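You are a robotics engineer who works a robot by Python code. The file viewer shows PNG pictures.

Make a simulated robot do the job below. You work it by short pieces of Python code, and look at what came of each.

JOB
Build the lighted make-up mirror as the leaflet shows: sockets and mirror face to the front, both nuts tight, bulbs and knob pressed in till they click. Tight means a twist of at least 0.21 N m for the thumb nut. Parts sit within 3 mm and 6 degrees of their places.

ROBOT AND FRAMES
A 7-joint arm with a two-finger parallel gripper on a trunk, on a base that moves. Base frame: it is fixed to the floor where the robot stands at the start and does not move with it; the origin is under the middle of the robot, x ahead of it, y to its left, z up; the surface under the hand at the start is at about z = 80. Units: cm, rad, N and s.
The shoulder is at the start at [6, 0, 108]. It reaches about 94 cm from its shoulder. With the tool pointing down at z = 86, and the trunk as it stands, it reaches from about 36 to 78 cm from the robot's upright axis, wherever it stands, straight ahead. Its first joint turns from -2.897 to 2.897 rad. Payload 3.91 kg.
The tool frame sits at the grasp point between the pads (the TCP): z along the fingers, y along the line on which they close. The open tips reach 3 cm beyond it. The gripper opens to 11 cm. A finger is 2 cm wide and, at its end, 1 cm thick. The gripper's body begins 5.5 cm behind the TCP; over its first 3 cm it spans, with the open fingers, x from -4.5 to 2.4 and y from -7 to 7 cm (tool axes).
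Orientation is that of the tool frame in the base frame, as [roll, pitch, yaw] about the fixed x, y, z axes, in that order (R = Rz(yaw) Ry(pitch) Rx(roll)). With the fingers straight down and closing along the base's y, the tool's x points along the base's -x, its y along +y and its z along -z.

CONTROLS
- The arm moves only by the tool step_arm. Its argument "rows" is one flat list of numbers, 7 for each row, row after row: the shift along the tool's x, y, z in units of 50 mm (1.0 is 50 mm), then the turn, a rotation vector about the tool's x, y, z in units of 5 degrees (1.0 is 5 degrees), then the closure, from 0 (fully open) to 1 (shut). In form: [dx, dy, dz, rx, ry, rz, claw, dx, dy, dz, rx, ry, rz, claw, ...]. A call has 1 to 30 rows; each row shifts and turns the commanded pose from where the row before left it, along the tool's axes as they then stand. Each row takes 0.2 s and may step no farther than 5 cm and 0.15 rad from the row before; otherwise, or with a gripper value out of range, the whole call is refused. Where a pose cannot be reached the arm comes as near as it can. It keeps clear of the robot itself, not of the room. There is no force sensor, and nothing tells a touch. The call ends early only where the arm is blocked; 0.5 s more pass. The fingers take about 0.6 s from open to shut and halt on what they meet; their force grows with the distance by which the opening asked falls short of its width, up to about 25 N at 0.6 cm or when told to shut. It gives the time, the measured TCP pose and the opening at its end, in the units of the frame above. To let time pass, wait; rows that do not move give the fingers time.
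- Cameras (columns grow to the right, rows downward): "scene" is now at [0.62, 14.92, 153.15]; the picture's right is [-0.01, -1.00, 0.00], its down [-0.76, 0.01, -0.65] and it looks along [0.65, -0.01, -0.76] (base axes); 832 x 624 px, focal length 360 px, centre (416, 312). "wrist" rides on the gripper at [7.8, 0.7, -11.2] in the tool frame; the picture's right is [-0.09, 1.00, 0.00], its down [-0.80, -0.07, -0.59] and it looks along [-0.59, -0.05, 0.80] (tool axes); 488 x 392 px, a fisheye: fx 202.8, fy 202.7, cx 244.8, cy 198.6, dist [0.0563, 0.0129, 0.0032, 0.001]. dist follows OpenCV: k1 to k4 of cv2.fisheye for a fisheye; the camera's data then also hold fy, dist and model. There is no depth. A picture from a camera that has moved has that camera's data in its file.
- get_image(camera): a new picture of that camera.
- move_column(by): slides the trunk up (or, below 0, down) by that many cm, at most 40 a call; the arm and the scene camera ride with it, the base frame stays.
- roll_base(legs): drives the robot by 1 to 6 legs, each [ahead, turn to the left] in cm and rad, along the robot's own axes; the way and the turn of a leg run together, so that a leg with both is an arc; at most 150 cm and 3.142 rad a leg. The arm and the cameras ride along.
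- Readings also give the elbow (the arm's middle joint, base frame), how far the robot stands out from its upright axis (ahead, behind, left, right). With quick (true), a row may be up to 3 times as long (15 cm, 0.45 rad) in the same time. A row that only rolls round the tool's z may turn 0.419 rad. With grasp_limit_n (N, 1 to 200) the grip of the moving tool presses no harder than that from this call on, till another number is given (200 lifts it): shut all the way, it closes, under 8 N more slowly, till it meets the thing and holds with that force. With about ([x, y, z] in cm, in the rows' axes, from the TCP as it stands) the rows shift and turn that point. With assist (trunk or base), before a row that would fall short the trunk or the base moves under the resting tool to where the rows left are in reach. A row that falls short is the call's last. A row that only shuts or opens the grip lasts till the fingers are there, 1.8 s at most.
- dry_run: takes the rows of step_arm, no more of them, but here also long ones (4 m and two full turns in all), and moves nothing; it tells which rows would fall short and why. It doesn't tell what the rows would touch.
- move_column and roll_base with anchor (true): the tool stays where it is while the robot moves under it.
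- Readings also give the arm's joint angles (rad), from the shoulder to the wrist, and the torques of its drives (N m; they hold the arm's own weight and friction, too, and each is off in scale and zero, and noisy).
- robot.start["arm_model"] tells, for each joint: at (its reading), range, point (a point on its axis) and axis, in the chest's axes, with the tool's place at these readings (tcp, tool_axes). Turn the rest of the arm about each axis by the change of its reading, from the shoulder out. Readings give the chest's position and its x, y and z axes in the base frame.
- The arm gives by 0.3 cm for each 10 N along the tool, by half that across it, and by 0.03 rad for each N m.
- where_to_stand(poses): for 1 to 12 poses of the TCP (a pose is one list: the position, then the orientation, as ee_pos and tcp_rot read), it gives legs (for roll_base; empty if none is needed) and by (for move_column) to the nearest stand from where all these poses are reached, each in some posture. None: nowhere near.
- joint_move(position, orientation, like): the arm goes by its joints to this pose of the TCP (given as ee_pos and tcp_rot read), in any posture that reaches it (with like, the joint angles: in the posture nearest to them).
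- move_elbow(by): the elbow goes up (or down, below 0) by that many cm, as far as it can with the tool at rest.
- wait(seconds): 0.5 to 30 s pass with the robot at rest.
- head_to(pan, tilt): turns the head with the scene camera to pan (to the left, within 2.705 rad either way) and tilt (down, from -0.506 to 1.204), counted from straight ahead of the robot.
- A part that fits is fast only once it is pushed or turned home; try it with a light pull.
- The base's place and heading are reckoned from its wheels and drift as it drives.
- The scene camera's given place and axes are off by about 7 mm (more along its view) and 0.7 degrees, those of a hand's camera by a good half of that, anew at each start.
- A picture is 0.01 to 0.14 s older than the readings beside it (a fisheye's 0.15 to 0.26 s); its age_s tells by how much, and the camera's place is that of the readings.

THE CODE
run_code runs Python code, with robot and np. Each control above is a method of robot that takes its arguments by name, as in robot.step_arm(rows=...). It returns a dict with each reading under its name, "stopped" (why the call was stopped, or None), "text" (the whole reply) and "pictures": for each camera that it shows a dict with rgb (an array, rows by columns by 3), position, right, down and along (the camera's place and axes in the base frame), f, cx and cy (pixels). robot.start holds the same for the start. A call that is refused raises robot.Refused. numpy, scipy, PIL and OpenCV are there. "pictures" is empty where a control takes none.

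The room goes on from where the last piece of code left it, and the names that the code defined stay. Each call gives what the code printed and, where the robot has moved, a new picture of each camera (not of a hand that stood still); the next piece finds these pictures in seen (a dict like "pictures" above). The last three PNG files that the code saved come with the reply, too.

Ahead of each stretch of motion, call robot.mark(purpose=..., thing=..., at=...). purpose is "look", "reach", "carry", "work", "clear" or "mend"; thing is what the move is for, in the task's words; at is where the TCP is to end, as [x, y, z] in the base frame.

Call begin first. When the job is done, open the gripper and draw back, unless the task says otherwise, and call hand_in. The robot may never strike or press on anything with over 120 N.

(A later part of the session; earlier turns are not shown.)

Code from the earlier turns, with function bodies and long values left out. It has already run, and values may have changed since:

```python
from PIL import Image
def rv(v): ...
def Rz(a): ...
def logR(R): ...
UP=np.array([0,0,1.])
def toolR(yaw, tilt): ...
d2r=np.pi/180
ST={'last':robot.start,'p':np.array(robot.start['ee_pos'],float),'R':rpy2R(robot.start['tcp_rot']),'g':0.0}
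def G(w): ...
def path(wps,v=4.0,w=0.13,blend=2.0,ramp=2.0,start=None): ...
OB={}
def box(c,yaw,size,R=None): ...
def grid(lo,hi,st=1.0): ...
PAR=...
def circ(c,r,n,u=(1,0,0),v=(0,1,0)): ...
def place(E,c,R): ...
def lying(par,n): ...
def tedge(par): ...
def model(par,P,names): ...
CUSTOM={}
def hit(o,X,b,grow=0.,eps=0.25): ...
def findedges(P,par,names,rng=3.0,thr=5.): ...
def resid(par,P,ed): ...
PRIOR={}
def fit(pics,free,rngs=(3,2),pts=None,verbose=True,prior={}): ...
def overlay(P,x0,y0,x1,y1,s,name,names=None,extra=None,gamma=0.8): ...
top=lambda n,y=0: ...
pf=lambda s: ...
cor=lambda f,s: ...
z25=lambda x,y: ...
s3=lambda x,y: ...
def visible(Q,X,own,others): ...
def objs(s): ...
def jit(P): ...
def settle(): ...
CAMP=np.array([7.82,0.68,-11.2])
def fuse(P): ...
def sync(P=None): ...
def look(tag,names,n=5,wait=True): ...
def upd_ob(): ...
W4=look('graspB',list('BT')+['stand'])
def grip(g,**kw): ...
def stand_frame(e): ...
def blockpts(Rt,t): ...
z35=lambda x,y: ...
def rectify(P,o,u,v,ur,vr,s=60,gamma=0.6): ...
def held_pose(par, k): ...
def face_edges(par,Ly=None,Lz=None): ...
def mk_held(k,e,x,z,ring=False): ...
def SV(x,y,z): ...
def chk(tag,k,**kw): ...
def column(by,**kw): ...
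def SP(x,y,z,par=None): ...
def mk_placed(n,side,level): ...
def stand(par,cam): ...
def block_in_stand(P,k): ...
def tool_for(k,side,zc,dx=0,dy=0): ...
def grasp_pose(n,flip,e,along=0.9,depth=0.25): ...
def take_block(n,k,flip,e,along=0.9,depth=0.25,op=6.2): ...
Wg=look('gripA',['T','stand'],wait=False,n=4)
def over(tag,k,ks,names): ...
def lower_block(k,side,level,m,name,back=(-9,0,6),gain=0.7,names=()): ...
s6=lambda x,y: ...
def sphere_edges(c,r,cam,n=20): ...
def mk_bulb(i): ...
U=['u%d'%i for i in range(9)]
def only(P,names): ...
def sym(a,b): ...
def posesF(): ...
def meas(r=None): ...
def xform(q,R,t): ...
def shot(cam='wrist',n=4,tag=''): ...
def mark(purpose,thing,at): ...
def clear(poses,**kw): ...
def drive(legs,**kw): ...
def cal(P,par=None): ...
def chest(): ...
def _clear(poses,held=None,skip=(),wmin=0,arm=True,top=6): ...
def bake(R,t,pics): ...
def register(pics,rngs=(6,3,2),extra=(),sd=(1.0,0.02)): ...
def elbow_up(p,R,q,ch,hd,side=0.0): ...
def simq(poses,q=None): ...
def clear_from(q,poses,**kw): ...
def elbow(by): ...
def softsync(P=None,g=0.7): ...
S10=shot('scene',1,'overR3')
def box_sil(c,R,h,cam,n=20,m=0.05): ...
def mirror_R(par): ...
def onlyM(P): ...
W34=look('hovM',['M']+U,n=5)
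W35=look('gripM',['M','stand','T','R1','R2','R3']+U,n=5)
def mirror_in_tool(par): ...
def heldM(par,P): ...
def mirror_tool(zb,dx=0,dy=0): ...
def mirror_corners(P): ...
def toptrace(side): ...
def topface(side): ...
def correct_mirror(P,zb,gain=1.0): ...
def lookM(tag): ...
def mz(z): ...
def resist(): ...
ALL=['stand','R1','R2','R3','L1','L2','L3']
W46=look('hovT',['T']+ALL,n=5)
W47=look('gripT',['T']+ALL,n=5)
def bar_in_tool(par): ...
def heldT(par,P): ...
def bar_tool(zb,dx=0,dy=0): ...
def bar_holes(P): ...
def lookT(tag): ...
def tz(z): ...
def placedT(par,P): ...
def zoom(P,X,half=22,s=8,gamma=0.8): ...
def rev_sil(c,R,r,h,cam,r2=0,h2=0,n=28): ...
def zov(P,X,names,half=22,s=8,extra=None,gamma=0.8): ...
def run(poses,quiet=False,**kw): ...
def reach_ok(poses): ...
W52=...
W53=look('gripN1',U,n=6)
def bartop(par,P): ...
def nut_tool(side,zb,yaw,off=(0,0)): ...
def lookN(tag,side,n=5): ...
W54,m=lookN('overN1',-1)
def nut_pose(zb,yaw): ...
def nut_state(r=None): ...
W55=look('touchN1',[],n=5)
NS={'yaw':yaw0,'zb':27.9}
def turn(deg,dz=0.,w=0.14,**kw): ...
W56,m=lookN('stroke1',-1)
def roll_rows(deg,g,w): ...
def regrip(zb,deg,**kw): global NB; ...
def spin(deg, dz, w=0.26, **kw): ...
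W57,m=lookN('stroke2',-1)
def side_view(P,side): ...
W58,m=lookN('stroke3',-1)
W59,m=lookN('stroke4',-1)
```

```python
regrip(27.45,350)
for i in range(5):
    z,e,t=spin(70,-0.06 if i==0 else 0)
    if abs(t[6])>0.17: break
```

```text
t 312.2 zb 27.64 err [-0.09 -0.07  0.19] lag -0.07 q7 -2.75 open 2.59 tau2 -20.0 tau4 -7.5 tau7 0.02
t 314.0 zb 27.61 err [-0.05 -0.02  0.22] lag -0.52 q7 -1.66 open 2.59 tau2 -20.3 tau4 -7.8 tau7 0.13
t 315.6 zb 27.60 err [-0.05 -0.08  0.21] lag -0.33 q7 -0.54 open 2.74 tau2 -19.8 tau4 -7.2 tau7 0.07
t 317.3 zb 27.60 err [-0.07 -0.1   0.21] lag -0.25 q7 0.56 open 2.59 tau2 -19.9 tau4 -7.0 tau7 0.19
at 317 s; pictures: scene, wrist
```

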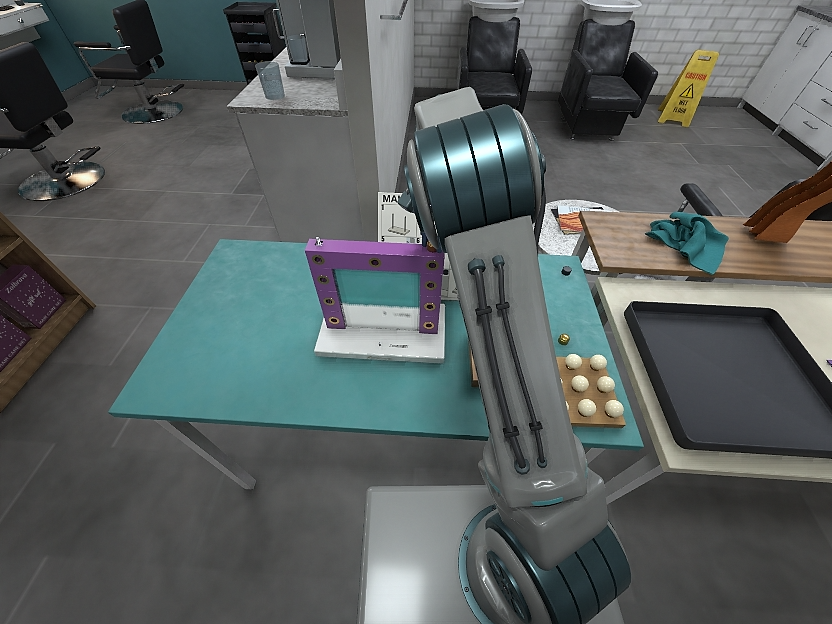

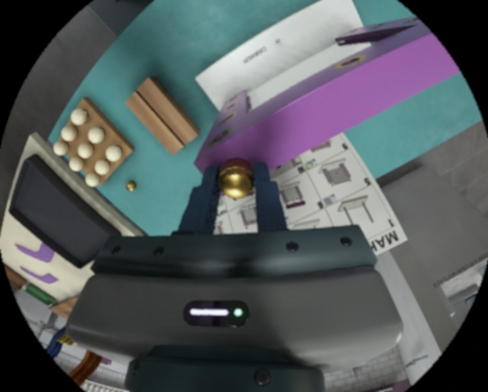

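```python
grip(1.0,quiet=True,grasp_limit_n=200);nut_state()
def nudge(deg):
    NS['yaw']-=deg*d2r;run([(ST['p'].copy(),toolR(NS['yaw'],0),1.0)],quiet=True);return nut_state()
tw=[nudge(6)[2][6] for i in range(6)];print(tw)
```

```text
t 317.6 zb 27.60 err [-0.07 -0.1   0.21] lag -0.25 q7 0.56 open 2.56 tau2 -19.9 tau4 -7.1 tau7 0.07
t 318.2 zb 27.60 err [-0.09 -0.09  0.21] lag -0.86 q7 0.65 open 2.61 tau2 -19.5 tau4 -7.7 tau7 0.38
t 318.7 zb 27.60 err [-0.09 -0.09  0.21] lag -1.07 q7 0.74 open 2.62 tau2 -20.0 tau4 -8.2 tau7 0.45
t 319.3 zb 27.60 err [-0.15 -0.04  0.21] lag -0.94 q7 0.84 open 2.68 tau2 -19.6 tau4 -8.1 tau7 0.31
t 319.8 zb 27.54 err [-0.16  0.    0.15] lag -0.75 q7 0.94 open 2.71 tau2 -19.6 tau4 -7.5 tau7 0.21
t 320.3 zb 27.53 err [-0.11 -0.05  0.14] lag -0.39 q7 1.02 open 2.72 tau2 -20.1 tau4 -7.2 tau7 0.19
t 320.8 zb 27.54 err [-0.13  0.03  0.15] lag -0.21 q7 1.12 open 2.70 tau2 -20.1 tau4 -8.3 tau7 0.03
[0.38, 0.45, 0.31, 0.21, 0.19, 0.03]
at 321 s; pictures: scene, wrist
```

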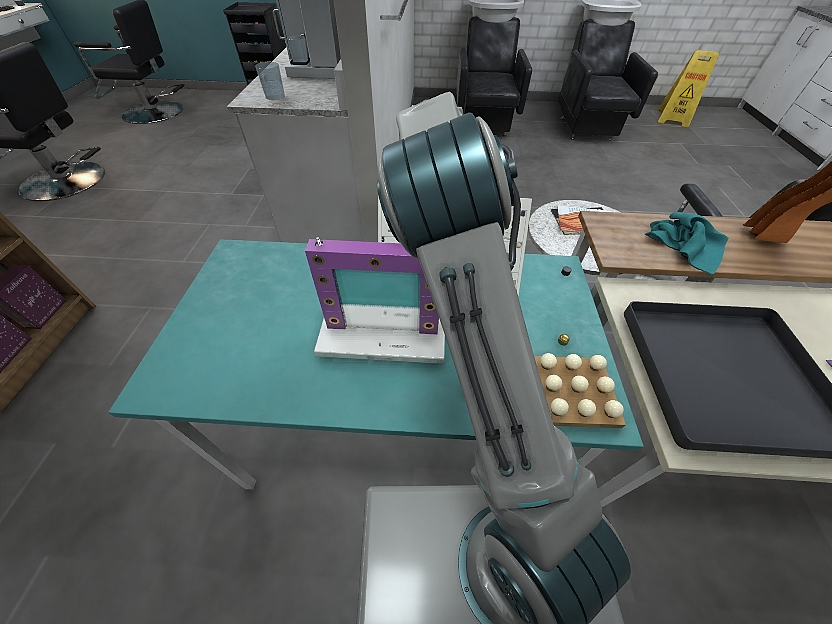

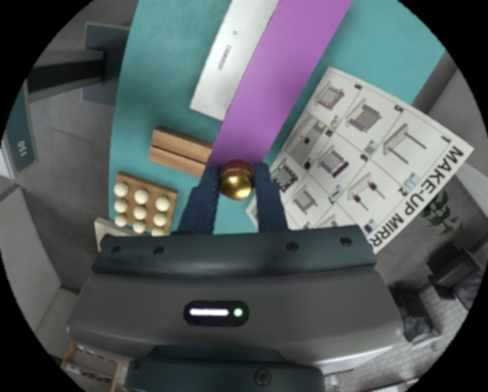

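```python
mark('clear','thumb nut',ST['p']+[0,0,5]);grip(G(4.4),quiet=True)
OB['nutR']=box(SP(0,-12.52,28.85),PAR['sa'],[2.8,2.8,2.7])
gN=np.array([PAR['N2x'],PAR['N2y'],PAR['zt']+3.3]);RN=toolR(40*d2r,0);g0=ST['p'].copy()
pl=path([(g0+[0,0,4.5],None,None,0.8),([64,0,116],toolR(-20*d2r,0),None),(gN+[0,1,15],toolR(35*d2r,0),G(4.2)),(gN+[0,0,5],RN,G(4.2))],v=4.4,w=0.14)
clear(pl+[(gN,RN,G(3.8))],skip=('nut2','table'))
mark('reach','thumb nut',gN);run(pl)
W60=look('hovN2',['N2']+U[3:],n=6);PAR['Nr']=1.33
fit([W60],['N2x','N2y']+jit(W60),rngs=(3,2),verbose=2);print(W60['p']-ST['p'])
S15=shot('scene',1,'hovN2');S15['free']=True;S15['names']=ALL;S15['occ']=[OB['mirror']]
s0=[PAR[k] for k in('sx','sy','sa')];fit([S15],['sx','sy','sa'],rngs=(2,2));PAR['sx'],PAR['sy'],PAR['sa']=s0
exn=rev_sil(SP(0,-12.52,27.5),np.eye(3),1.33,PAR['Nh'],cal(S15)['position'],PAR['Nr2'],PAR['Nh2'])[0]
Image.fromarray(np.hstack([zov(W60,[PAR['N2x'],PAR['N2y'],81.3],['N2'],half=30,s=8),zov(S15,SP(0,-12.5,28.5),[],half=15,s=16,extra=exn)])).save('a.png')
```

```text
20 rows; nearest: 0.4 fing-nutR@1 | 1.1 fing-topbar@0 | 1.3 fing-postR@0 | 2.9 body-u7@19 | 3.2 body-u6@19 | 3.2 fing-tray@19 ; arm (10.5, 'wrist', 'u7', 19)
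   ik end [ 0.39  1.11 -0.15  1.42  0.22  0.64 -1.33  0.  ] worst err 0.0 margin [2.29 0.95 1.94 1.   2.48 0.76 1.67] elbow [ 43.01  -5.16 129.72]
t 325.8 stopped None pos [ 62.59 -18.62  88.4 ] err [-0.03 -0.05  0.16] rot err deg [0.2  0.17 0.16] open 4.27 
   q [0.389, 1.004, -0.14, 1.454, 0.188, 0.7, -1.316] tau [-0.6, -24.83, -1.93, -5.93, 0.06, -0.01, 0.01] chest [4.07, 9.14, 115.83] elbow [41.04, -4.65, 133.39]
N2x=62.61(0.03) N2y=-18.58(0.03) j81x=-0.05(0.02) j81y=-0.00(0.02) j81z=-0.04(0.02) j81rx=-0.03(0.06) j81ry=0.05(0.06) j81rz=0.01(0.06)
res [(81, 125, 0.54)]
[-0.08  0.06  0.11]
sx=67.17(0.02) sy=31.02(0.01) sa=-4.57(0.09)
res [(82, 372, 0.15)]
at 326 s; pictures: scene, wrist, a.png
```

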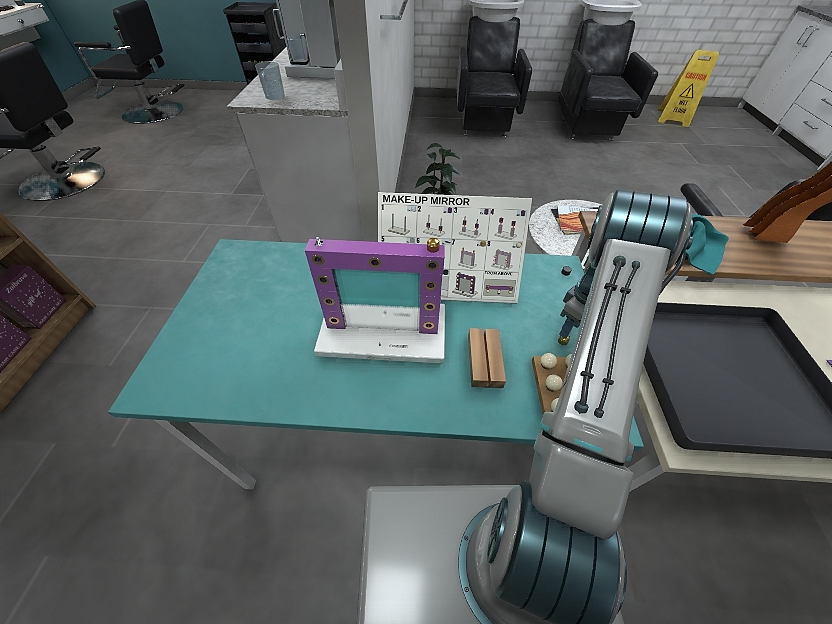

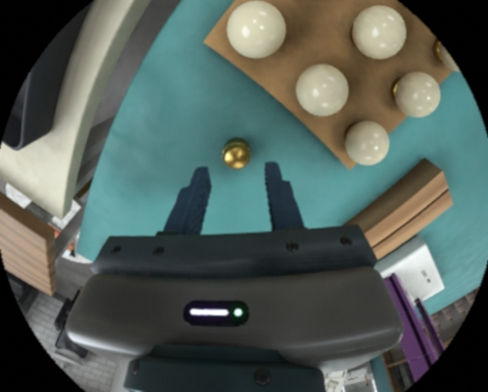

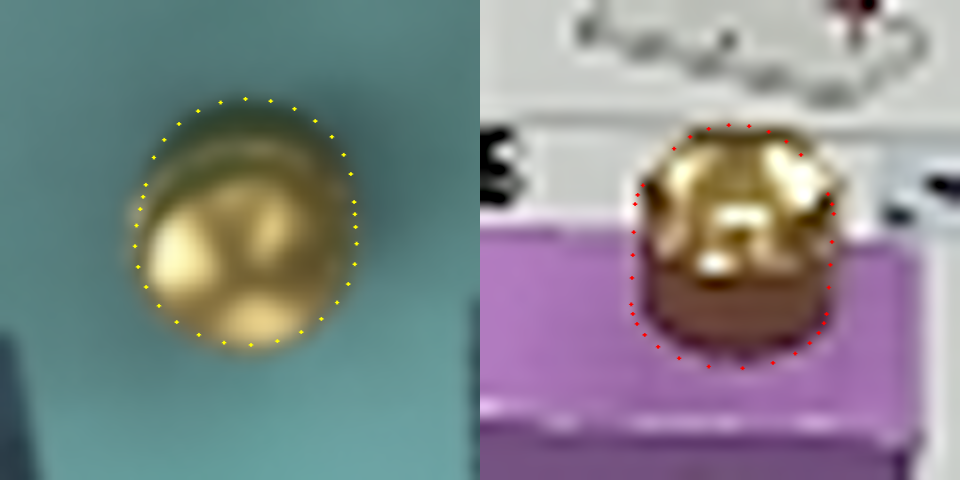

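```python
Q=cal(W60);er=Q['p']-ST['p']
gN=np.array([PAR['N2x'],PAR['N2y'],PAR['zt']+3.2])-0.7*er
run(path([(gN+[0,0,2],RN,G(3.8)),(gN,RN,G(3.8),0.6)],v=2),quiet=True);r=grip(1.0)
p,R=meas();NB=R.T@(np.array([PAR['N2x']+0.04,PAR['N2y'],PAR['zt']+0.04])-p);NB[1]=0;print(NB);OB.pop('nut2')
heldn=grid([-1.3,-1.3,-2.7],[1.3,1.3,0])+NB
yaw0=192*d2r;pn,Rn=nut_tool(1,29.8,yaw0);g0=ST['p'].copy()
pl=path([(g0+[0,0,8],None,None,0.8),([61,-6,112],toolR(85*d2r,0),None),([62,22,121],toolR(145*d2r,0),None),(pn+[-0.5,-2,3.5],Rn,None),(pn,Rn,None,0.6)],v=4.4,w=0.14)
clear(pl,held=heldn,wmin=2.6,skip=('table',))
mark('carry','thumb nut',pn);run(pl)
W61,m=lookN('overN2',1)
a=overlay(W61,130,100,330,230,4,None,extra=np.vstack([circ(SP(0,12.52,z),0.4,10)[0] for z in(27.5,29)]),gamma=0.7)
Image.fromarray(np.hstack([a,overlay(W54,195,100,280,230,4,None,names=[],gamma=0.7)])).save('a.png')
```

```text
t 328.3 stopped None pos [ 62.71 -18.65  83.34] err [ 0.   -0.02  0.25] rot err deg [0.2  0.17 0.16] open 2.6 
   q [0.401, 1.108, -0.124, 1.405, 0.19, 0.642, -1.316] tau [-0.15, -24.85, -1.82, -5.86, 0.03, -0.02, -0.02] chest [4.07, 9.14, 115.83] elbow [42.39, -6.05, 129.72]
[0.01 0.   3.36]
25 rows; nearest: 0.8 held-postL@24 | 1.3 fing-postL@24 | 2.3 held-topbar@24 | 2.7 fing-topbar@24 | 3.1 fing-nutR@14 | 3.1 held-nutR@14 ; arm (11.3, 'wrist', 'u7', 0)
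   ik end [-0.37  0.94  0.48  0.76 -0.38  1.5  -2.66  0.  ] worst err 0.0 margin [2.47 0.97 2.08 0.73 2.48 0.49 0.34] elbow [ 40.14  22.2  135.6 ]
t 333.8 stopped None pos [ 67.95  43.67 116.47] err [-0.14  0.08  0.39] rot err deg [ 0.   -0.18 -0.07] open 2.6 
   q [-0.375, 0.934, 0.469, 0.771, -0.375, 1.494, -2.66] tau [0.18, -26.19, 1.96, -7.39, 0.12, -0.03, 0.02] chest [4.07, 9.15, 115.84] elbow [39.74, 22.21, 135.99]
j83x=0.09(0.02) j83y=0.00(0.03) j83z=-0.08(0.03) j83rx=0.06(0.04) j83ry=-0.11(0.05) j83rz=0.02(0.05)
res [(83, 136, 0.29)]
nut bottom [-0.01  0.16 30.03] axis [0.29 0.06] err [-0.12  0.14  0.33] [0.01, -25.84, 2.05, -7.47, 0.02, 0.01, -0.07]
at 334 s; pictures: scene, wrist, a.png
```

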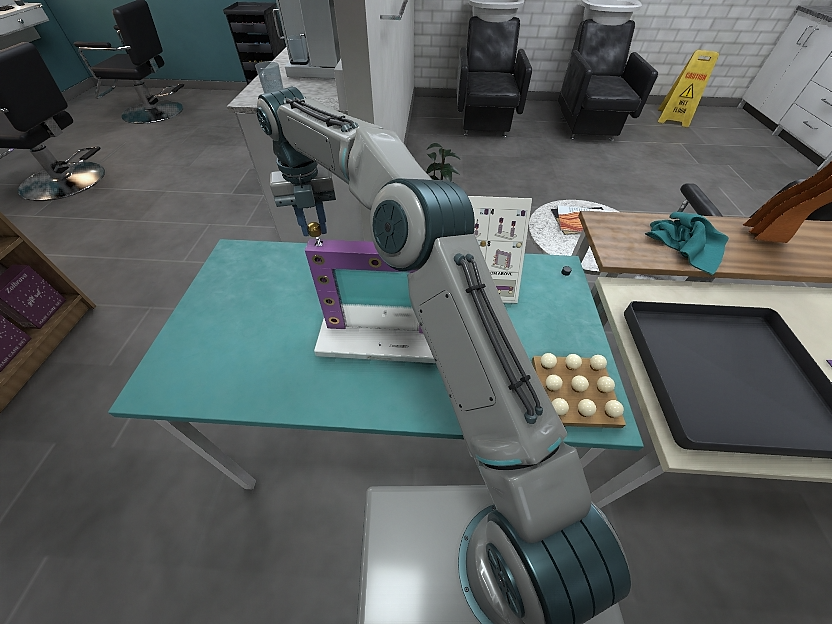

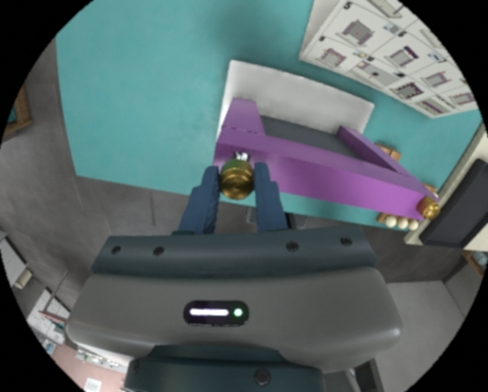

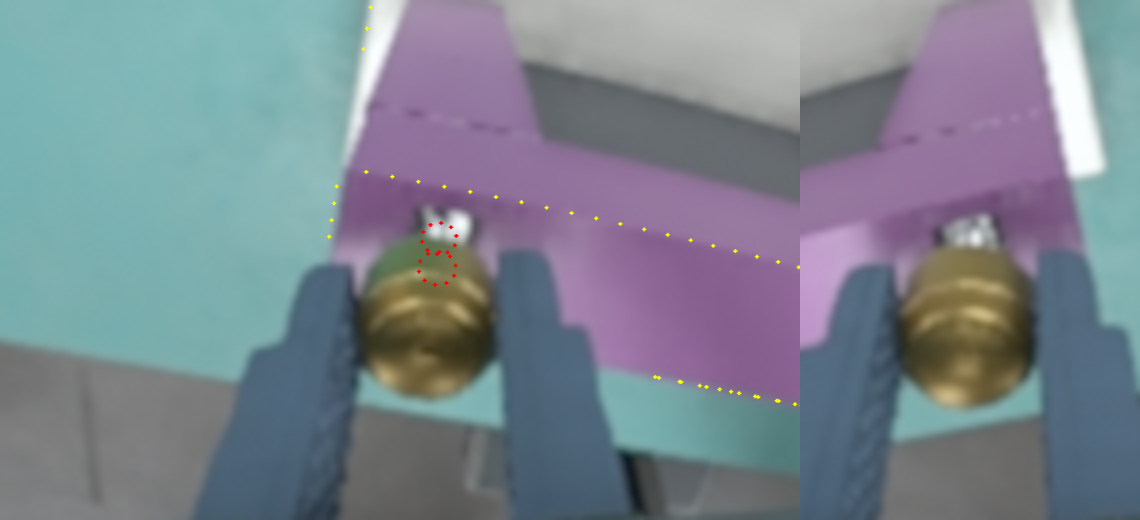

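```python
mark('work','thumb nut',nut_tool(1,27.5,yaw0)[0])
ST['p']=ST['p']+[0,0,0.27];ST['R']=rv([0,-0.15*d2r,0])@ST['R']
AXC=ST['p']+ST['R']@NB+SV(0,-0.19,0);NB=np.array([0,0,NB[2]])
run(path([(*nut_pose(29.3,yaw0),None),(*nut_pose(28.4,yaw0),None,0.7)],v=0.4,blend=1.0),quiet=True);z,e,t=nut_state();t2=t[1]
assert e<0.2
for zb in (28.1,27.9,27.75):
    run(path([(*nut_pose(zb,yaw0),None)],v=0.3,blend=1.0),quiet=True);z,e,t=nut_state()
    if e>0.17 or t[1]>t2+1.8: break
NS.update(yaw=yaw0,zb=zb)
print(ST['last']["joints allow a turn about the tool's z of"] if "joints allow a turn about the tool's z of" in ST['last'] else '')
ps=roll_rows(345,1.0,0.26);clear(ps,wmin=2.6,top=3)
```

```text
t 336.0 zb 28.31 err [-0.07 -0.07 -0.09] lag 0.12 q7 -2.65 open 2.60 tau2 -26.4 tau4 -7.2 tau7 0.01
t 337.0 zb 27.98 err [-0.14 -0.03 -0.12] lag 0.01 q7 -2.65 open 2.59 tau2 -26.6 tau4 -7.7 tau7 -0.07
t 337.6 zb 27.98 err [-0.14 -0.03  0.08] lag 0.01 q7 -2.65 open 2.59 tau2 -23.6 tau4 -6.1 tau7 0.01
[6.109, -0.349]
25 rows; nearest: 0.3 fing-postL@22 | 0.8 fing-topbar@24 | 5.8 fing-L3@24 ; arm (14.0, 'wrist', 'postL', 24)
   ik end [-0.78  0.96 -0.61  0.83  0.49  1.46  3.    0.  ] worst err 0.0 margin [2.09 1.1  1.96 0.79 2.37 0.54 0.  ] elbow [ 35.43  30.26 135.16]
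at 338 s; pictures: scene, wrist
```

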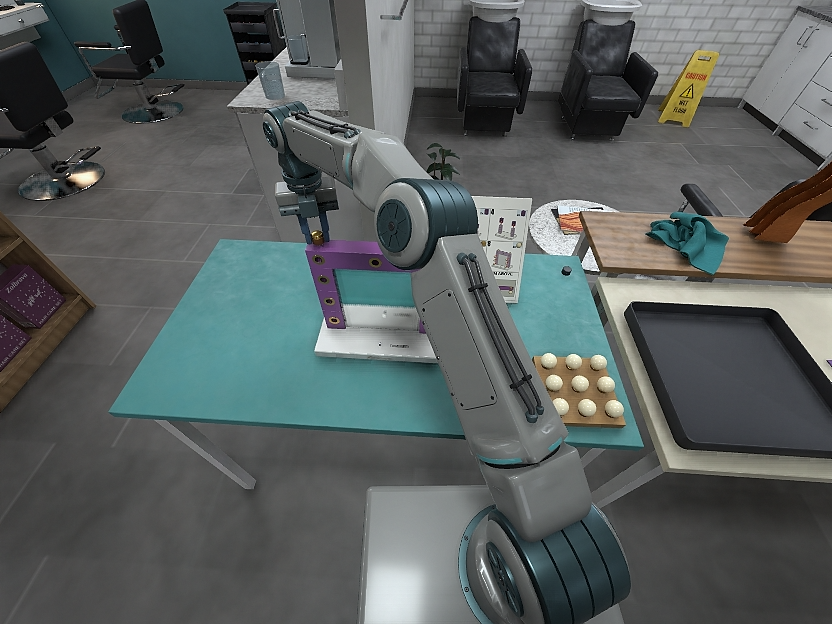

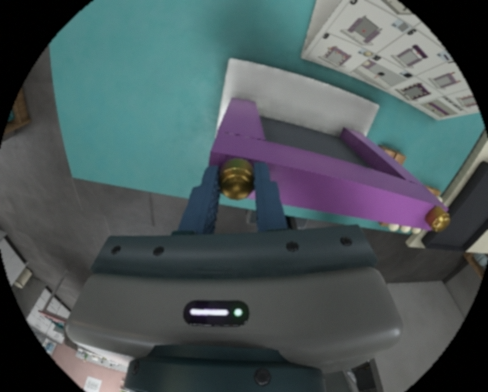

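```python
z,e,t=spin(335,0)
W62,m=lookN('L-stroke1',1,n=4)
zb=27.9
for k in range(3):
    if abs(t[6])>0.2: break
    zb-=0.12;regrip(zb+0.08,345);z,e,t=spin(345,-0.14)
W63,m=lookN('L-stroke4',1,n=4)
Image.fromarray(np.hstack([side_view(P,1) for P in (W62,W63)])).save('a.png')
```

```text
t 342.7 zb 27.82 err [-0.02  0.16 -0.08] lag 0.20 q7 2.84 open 2.59 tau2 -24.8 tau4 -6.7 tau7 -0.04
j84x=0.02(0.02) j84y=0.03(0.02) j84z=-0.02(0.03) j84rx=0.04(0.06) j84ry=0.07(0.05) j84rz=-0.04(0.06)
res [(84, 55, 0.24)]
nut bottom [-0.05  0.05 27.79] axis [ 0.08 -0.01] err [-0.05  0.2  -0.1 ] [1.43, -25.29, -4.29, -6.46, -0.37, 0.23, -0.06] 
t 348.8 zb 27.83 err [-0.17 -0.01 -0.03] lag -0.02 q7 -2.81 open 2.72 tau2 -25.2 tau4 -7.2 tau7 0.01
t 354.4 zb 27.73 err [-0.1  -0.01  0.01] lag 0.26 q7 2.83 open 2.72 tau2 -23.6 tau4 -6.2 tau7 -0.08
t 360.1 zb 27.72 err [-0.09 -0.07 -0.02] lag -0.08 q7 -2.82 open 2.63 tau2 -25.5 tau4 -6.9 tau7 -0.02
t 365.6 zb 27.54 err [-0.13 -0.02 -0.06] lag 0.49 q7 2.85 open 2.62 tau2 -23.2 tau4 -6.5 tau7 0.05
t 371.2 zb 27.61 err [-0.15  0.05 -0.01] lag -0.13 q7 -2.81 open 2.61 tau2 -25.9 tau4 -7.3 tau7 0.03
t 376.8 zb 27.46 err [-0.17  0.05 -0.02] lag 0.20 q7 2.84 open 2.60 tau2 -25.8 tau4 -6.9 tau7 -0.08
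j85x=0.03(0.02) j85y=0.04(0.02) j85z=-0.02(0.03) j85rx=0.06(0.06) j85ry=0.05(0.05) j85rz=-0.03(0.06)
res [(85, 56, 0.33)]
nut bottom [-0.14 -0.03 27.41] axis [-0.2   0.09] err [-0.14  0.11 -0.05] [1.02, -25.19, -4.67, -6.66, -0.41, 0.18, -0.02]
at 377 s; pictures: scene, wrist, a.png
```

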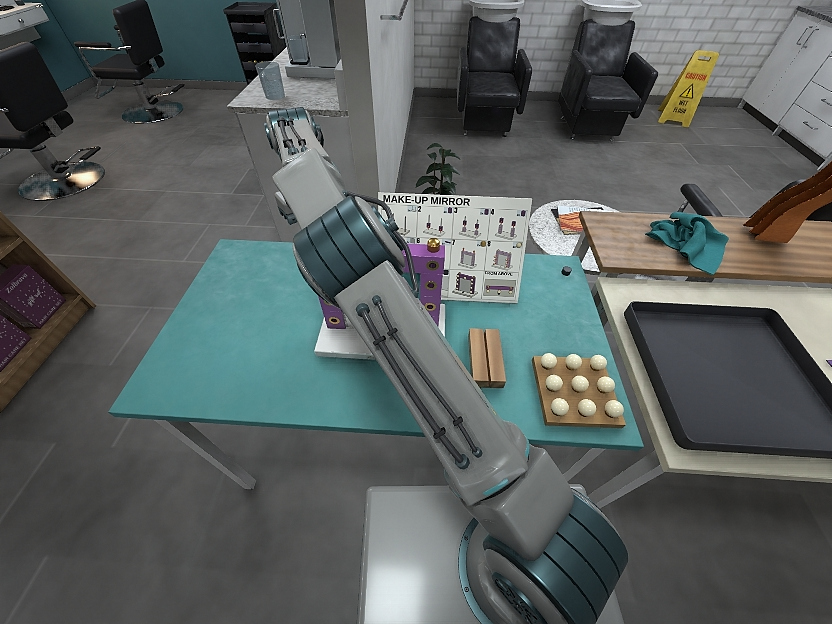

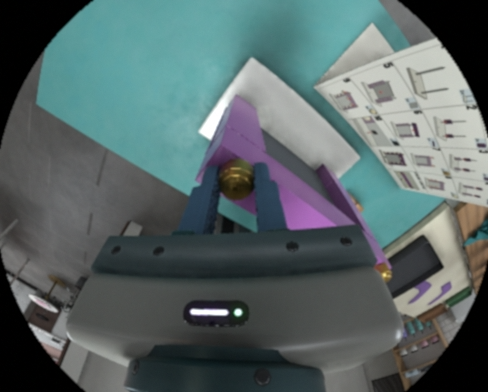

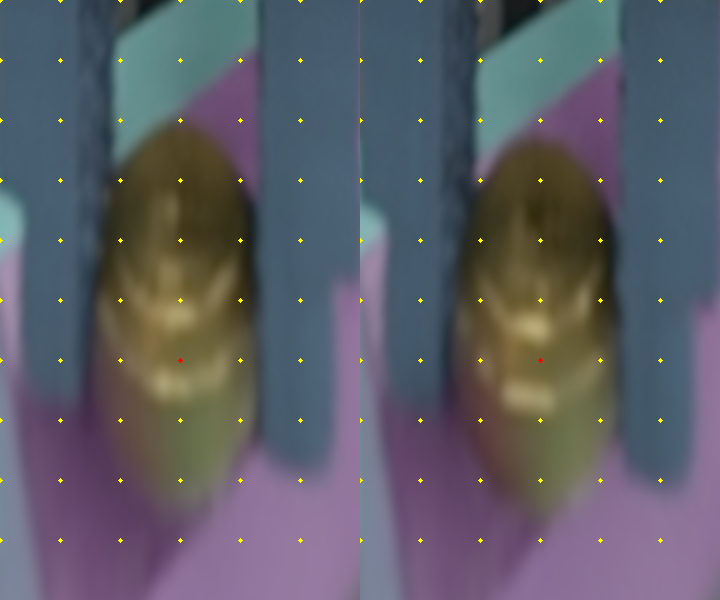

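```python
regrip(27.5,330)
tot=0
for i in range(8):
    z,e,t=spin(40,0,w=0.24);tot+=40
    if abs(t[6])>0.15 or logR(ST['R'].T@meas()[1])[2]<-0.5*d2r: break
print(tot)
```

```text
t 382.6 zb 27.36 err [-0.16  0.11 -0.14] lag -0.01 q7 -2.56 open 2.62 tau2 -25.2 tau4 -7.4 tau7 -0.05
t 383.9 zb 27.35 err [-0.16  0.14 -0.15] lag 0.39 q7 -1.90 open 2.61 tau2 -26.6 tau4 -8.6 tau7 0.05
t 385.0 zb 27.39 err [ 0.06 -0.07 -0.11] lag 0.15 q7 -1.26 open 2.57 tau2 -26.8 tau4 -8.6 tau7 0.11
t 386.1 zb 27.47 err [-0.12  0.18 -0.03] lag -0.43 q7 -0.61 open 2.65 tau2 -26.8 tau4 -7.8 tau7 0.34
120
at 386 s; pictures: scene, wrist
```

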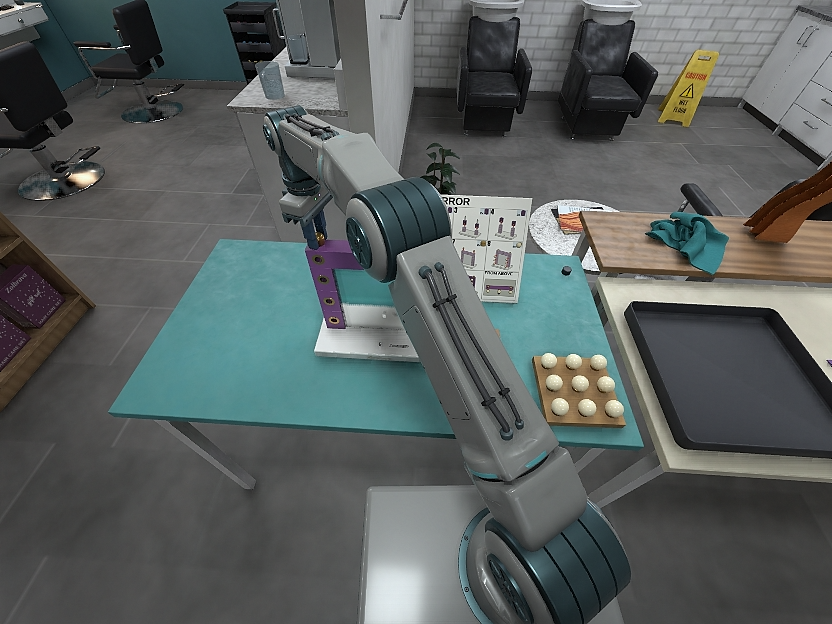

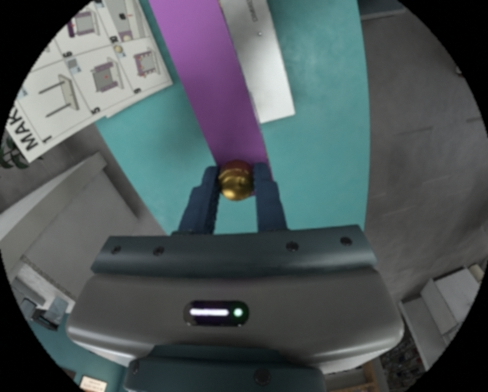

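```python
z,e,t=nudge(2);settle();nut_state()
mark('clear','thumb nut',ST['p']+[0,0,5]);grip(G(4.4),quiet=True)
OB['nutL']=box(SP(0,12.52,28.85),PAR['sa'],[2.8,2.8,2.7])
EB=35*d2r;ZB=1.2;YB=-3*d2r
def bulb_c(i): return np.array([PAR['u%dx'%i],PAR['u%dy'%i],PAR['uz']])
def bulb_grasp(i):
    R=toolR(YB,-EB);return bulb_c(i)-R@[0,0,ZB],R
gU,RU=bulb_grasp(6);g0=ST['p'].copy()
pl=path([(g0+[0,0,4.5],None,None,0.8),([58,30,118],toolR(40*d2r,0),None),([55,0,105],toolR(5*d2r,-20*d2r),None),(gU+[0,0,10],RU,G(4.6)),(gU+[0,0,5],RU,G(4.6))],v=4.4,w=0.14)
clear(pl+[(gU,RU,G(4.4))],skip=('u6','table'),top=8)
mark('reach','bulb',gU);run(pl)
W64=look('hovU6',U,n=6)
fit([W64],['ur']+jit(W64),rngs=(3,2),verbose=2);print(W64['p']-ST['p'],logR(W64['R']@ST['R'].T)/d2r)
Image.fromarray(np.hstack([zoom(W53,bulb_c(3),half=45,s=5),zoom(W53,bulb_c(1),half=45,s=5),zoom(Wg,bulb_c(0),half=45,s=5)])).save('a.png')
Q=cal(W47);Image.fromarray(np.hstack([zoom(W4,[50.88,39.34,83.9],half=25,s=9),zoom(W46,SP(-2.6,12.5,11.25),half=25,s=9)])).save('b.png')
```

```text
t 386.7 zb 27.47 err [-0.14  0.14 -0.03] lag -0.48 q7 -0.58 open 2.65 tau2 -27.3 tau4 -7.7 tau7 0.38
t 387.2 zb 27.47 err [-0.14  0.14 -0.03] lag -0.20 q7 -0.58 open 2.65 tau2 -26.6 tau4 -8.4 tau7 0.18
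21 rows; nearest: 0.2 fing-u7@20 | 0.3 fing-nutL@0 | 0.8 fing-tray@20 | 1.2 fing-topbar@0 | 1.3 fing-postL@0 | 2.6 fing-u3@20 | 2.8 fing-u4@20 | 4.1 body-u7@20 ; arm (9.7, 'wrist', 'nutR', 11)
   ik end [ 0.17  1.17 -0.3   1.37  0.1   1.21 -0.38  0.  ] worst err 0.0 margin [2.34 0.89 2.24 0.78 2.76 0.56 2.42] elbow [ 45.91   1.73 127.48]
t 392.4 stopped None pos [ 54.34 -11.28  90.07] err [-0.13 -0.09 -0.24] rot err deg [-0.02  0.12 -0.15] open 4.55 
   q [0.162, 1.072, -0.302, 1.421, 0.073, 1.262, -0.384] tau [-0.63, -24.62, -3.15, -5.12, -0.18, 0.61, -0.03] chest [4.04, 9.19, 115.91] elbow [44.53, 1.72, 131.16]
ur=1.89(0.01) j86x=-0.02(0.02) j86y=-0.00(0.02) j86z=-0.01(0.02) j86rx=0.02(0.05) j86ry=0.02(0.05) j86rz=-0.08(0.05)
res [(86, 167, 0.1)]
[-0.17 -0.03 -0.2 ] [-0.06  0.07 -0.12]
74 cm/px 0.08; 74 cm/px 0.079; 24 cm/px 0.126; 8 cm/px 0.08; 64 cm/px 0.081;
at 393 s; pictures: scene, wrist, a.png, b.png
```

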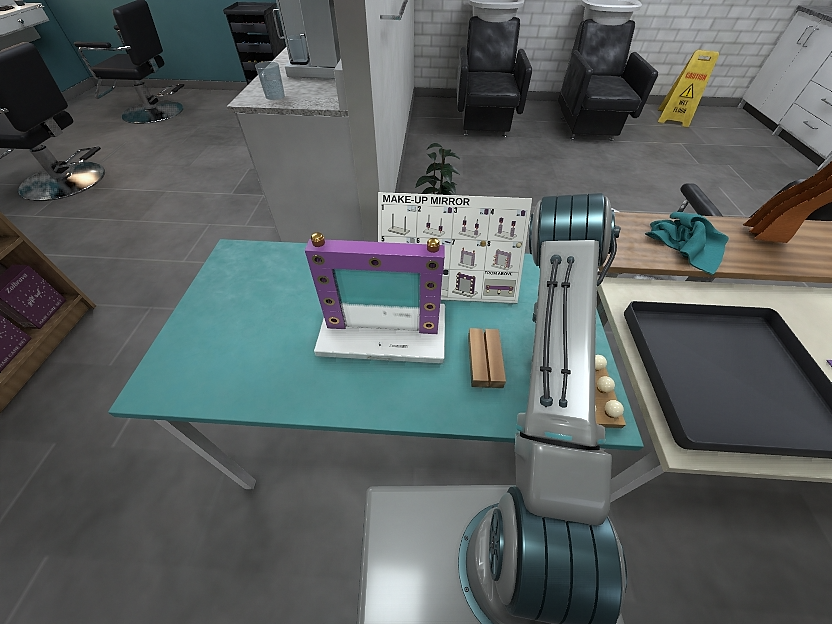

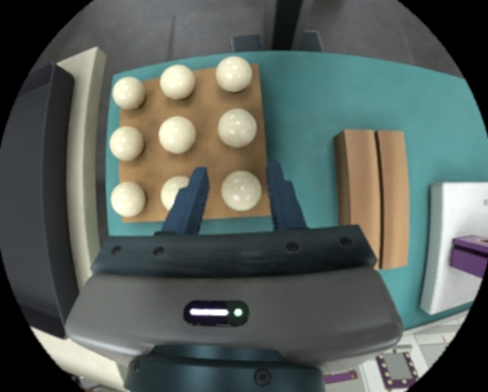

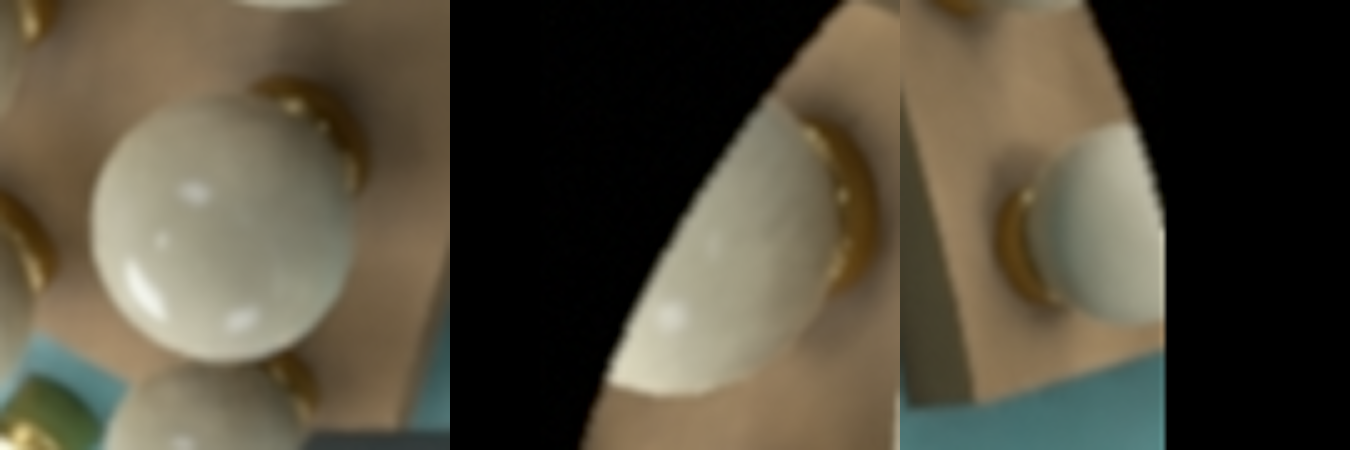

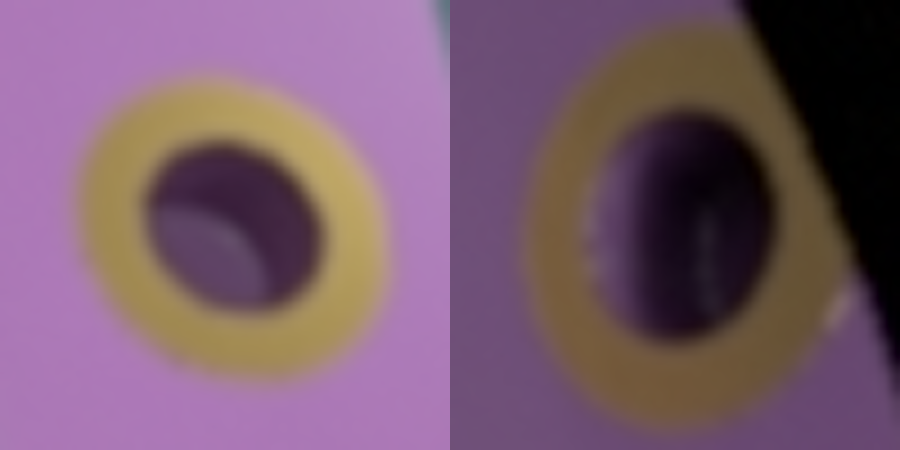

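```python
UP_=[only(P,U) for P in (W34,W35,W52,W53,W60,W64,S10)]
for P in UP_: P['occ']=[]
fit(UP_,[u+k for u in U for k in 'xy']+['uz','ur']+sum([jit(P) for P in UP_[:-1]],[]),rngs=(2,2))
ULEFT=set(range(9))
def take_bulb(i,P):
    gU,RU=bulb_grasp(i);Q=cal(P);er=Q['p']-ST['p'];ST['p']=ST['p']+0.8*er;ST['R']=rv(0.5*logR(Q['R']@ST['R'].T))@ST['R']
    run(path([(gU+[0,0,2.5],RU,G(4.5)),(gU,RU,G(4.5),0.7)],v=2,blend=1.5),quiet=True);p0,R0=meas();r=grip(1.0,quiet=True);p,R=meas()
    b=R.T@(bulb_c(i)-p);print('bulb',i,'in tool before/after closing',R0.T@(bulb_c(i)-p0),b,'open',r['opening'],'tilt err',logR(R@RU.T)/d2r)
    ULEFT.discard(i);OB.pop('u%d'%i,None);assert 3.4<r['opening']<3.9
    return b,R.T@(-UP)
BC,BA=take_bulb(6,W64)
W65=look('gripU6',['u%d'%i for i in ULEFT],n=4,wait=False)
PAR.update(vx=BC[0],vy=0.,vz=BC[2])
def heldU(par,P):
    c=P['p']+P['R']@[par['vx'],par['vy'],par['vz']];X,T=sphere_edges(c,par['ur'],np.array(P['position']),n=48)
    return X,T,[(c,np.eye(3),np.ones(3)*par['ur']*0.6)]
CUSTOM['hU']=heldU
def fit_held_bulb(P):
    # the ball's image fixes it across the view; along the view the height at the grip is kept
    d=np.array([PAR['vx'],0,PAR['vz']])-CAMP;PRIOR.update(vx=(BC[0],0.08),vz=(BC[2],0.08),vy=(0,0.05))
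    Q=only(P,['hU']);Q['occ']=[];fit([Q],['vx','vy','vz'],rngs=(3,2))
    return np.array([PAR['vx'],PAR['vy'],PAR['vz']])
print(fit_held_bulb(W65))
overlay(W65,170,130,300,240,6,'a.png',names=['hU'])
```

```text
u0x=41.43(0.02) u0y=-10.48(0.02) u1x=41.12(0.02) u1y=-16.66(0.02) u2x=40.80(0.02) u2y=-22.87(0.03) u3x=47.61(0.02) u3y=-10.80(0.02) u4x=47.31(0.02) u4y=-16.98(0.02) u5x=47.00(0.02) u5y=-23.17(0.03) u6x=53.80(0.02) u6y=-11.12(0.02) u7x=53.49(0.02) u7y=-17.30(0.02) u8x=53.18(0.02) u8y=-23.49(0.02) uz=84.34(0.02) ur=1.88(0.00)
res [(50, 180, 0.17), (52, 170, 0.15), (72, 132, 0.14), (74, 79, 0.17), (81, 90, 0.13), (86, 167, 0.08), (47, 171, 0.29)]
bulb 6 in tool before/after closing [-0.19  0.13  1.27] [-0.18  0.12  1.24] open 3.6 tilt err [-0.11  0.13 -0.08]
vx=-0.11(0.03) vy=0.05(0.02) vz=1.19(0.05)
res [(87, 30, 0.32)]
[-0.11  0.05  1.19]
at 395 s; pictures: scene, wrist, a.png
```

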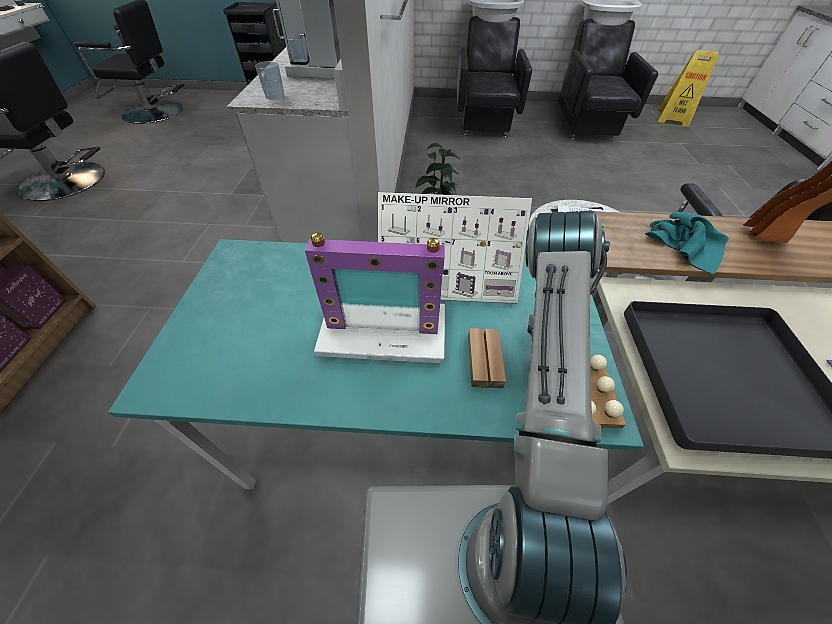

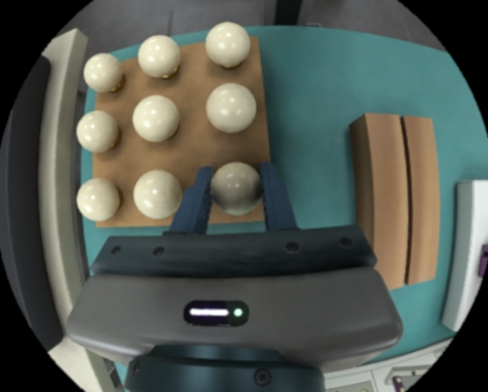

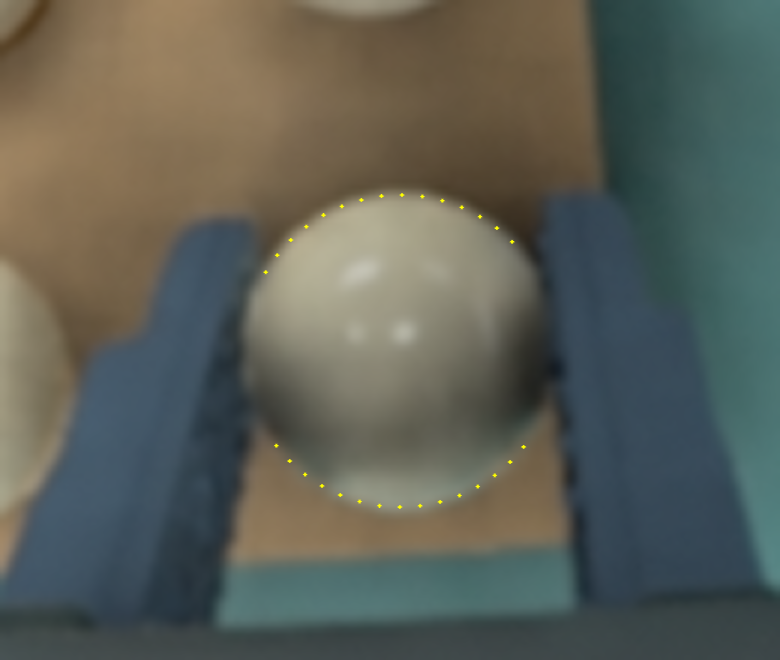

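```python
SOCK={'R1':(-12.52,3.75),'R2':(-12.52,11.25),'R3':(-12.52,18.75),'L1':(12.52,3.75),'L2':(12.52,11.25),'L3':(12.52,18.75),'TR':(-12.5,25),'TM':(0,25),'TL':(12.5,25)}
def sock_c(s,d=0): return SP(-PAR['hole']-d,*SOCK[s])
def bulb_tool(s,d,b):
    R=toolR(PAR['sa'],np.pi/2-EB);return sock_c(s,d)-R@b,R
def held_bulb_pts(b):
    ax=toolR(0,-EB).T@(-UP);u=np.random.default_rng(0).normal(size=(80,3));u/=np.linalg.norm(u,axis=1)[:,None]
    return np.vstack([b+1.9*u,b+4.3*ax+0.75*u])
def carry_bulb(s,b,d=5.4,go=True):
    p,R=bulb_tool(s,d,b);g0=ST['p'].copy();pb=bulb_tool(s,d+2.0,b)[0]
    mid=np.array([52.5,0.55*g0[1]+0.45*p[1],max(96,0.5*(p[2]+94))])
    pl=path([(g0+[0,0,2.2],None,None,0.3),(g0+[0,0,7],None,None,0.8),(mid,toolR(PAR['sa'],10*d2r),None),(pb+[0,-1,1.5],R,None),(p,R,None,0.5)],v=4.4,w=0.14)
    clear(pl[3:],held=held_bulb_pts(b),wmin=3.7,top=5)
    if go: mark('carry','bulb',p);run(pl)
    return pl
b=np.array([-0.13,0.03,1.21])
carry_bulb('R1',b)
def look_sock(tag,s,n=5,wait=True):
    global b
    P=look(tag,ALL,n=n,wait=wait);b=fit_held_bulb(P);P['occ']=[OB['mirror'],box(P['p']+P['R']@b,0,[3.4,3.4,3.4])]+[OB[k] for k in OB if k.startswith('b_')]
    fit([P],jit(P),rngs=(3,2),verbose=2);Q=cal(P);Rs=Rz(PAR['sa'])
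    m=Rs.T@(Q['p']+Q['R']@b-sock_c(s));ax=Rs.T@Q['R']@toolR(0,-EB).T@(-UP);print('ball rel socket',m,'axis y,z deg',ax[1:]/d2r,'err',P['p']-ST['p'],ST['last']['joint torques']);return P,m
W66,m=look_sock('preR1','R1')
S16=shot('scene',1,'preR1')
Image.fromarray(np.hstack([overlay(W66,170,100,300,240,5,None,gamma=0.7),zoom(S16,sock_c('R1',3),half=25,s=14)])).save('a.png')
```

```text
15 rows; nearest: 0.4 held-R1@14 | 1.8 fing-base@14 | 1.9 held-base@14 | 2.1 held-mirror@14 | 2.3 held-postR@14 ; arm (11.5, 'wrist', 'table', 14)
   ik end [-0.08  1.01  0.3   2.31  0.43 -1.2  -0.2   0.  ] worst err 0.0 margin [2.71 1.03 2.26 0.13 2.43 0.77 2.61] elbow [ 44.23  12.45 133.02]
t 399.0 stopped None pos [56.93 19.34 87.47] err [-0.11  0.02  0.21] rot err deg [-0.02  0.05 -0.19] open 3.6 
   q [-0.082, 1.004, 0.297, 2.318, 0.435, -1.199, -0.195] tau [0.57, -19.61, 0.92, -1.24, -0.19, -0.84, -0.09] chest [4.09, 9.26, 115.83] elbow [43.86, 12.69, 133.07]
vx=-0.07(0.03) vy=0.05(0.02) vz=1.16(0.05)
res [(88, 30, 0.32)]
j88x=0.00(0.03) j88y=0.04(0.02) j88z=-0.08(0.02) j88rx=-0.14(0.05) j88ry=0.14(0.05) j88rz=0.05(0.04)
res [(88, 136, 0.35)]
ball rel socket [-5.56  0.07  0.18] axis y,z deg [-0.09 -0.17] err [-0.08 -0.    0.31] [-0.29, -19.43, 1.41, -0.84, -0.05, -0.87, -0.03]
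89 cm/px 0.258;
at 400 s; pictures: scene, wrist, a.png
```

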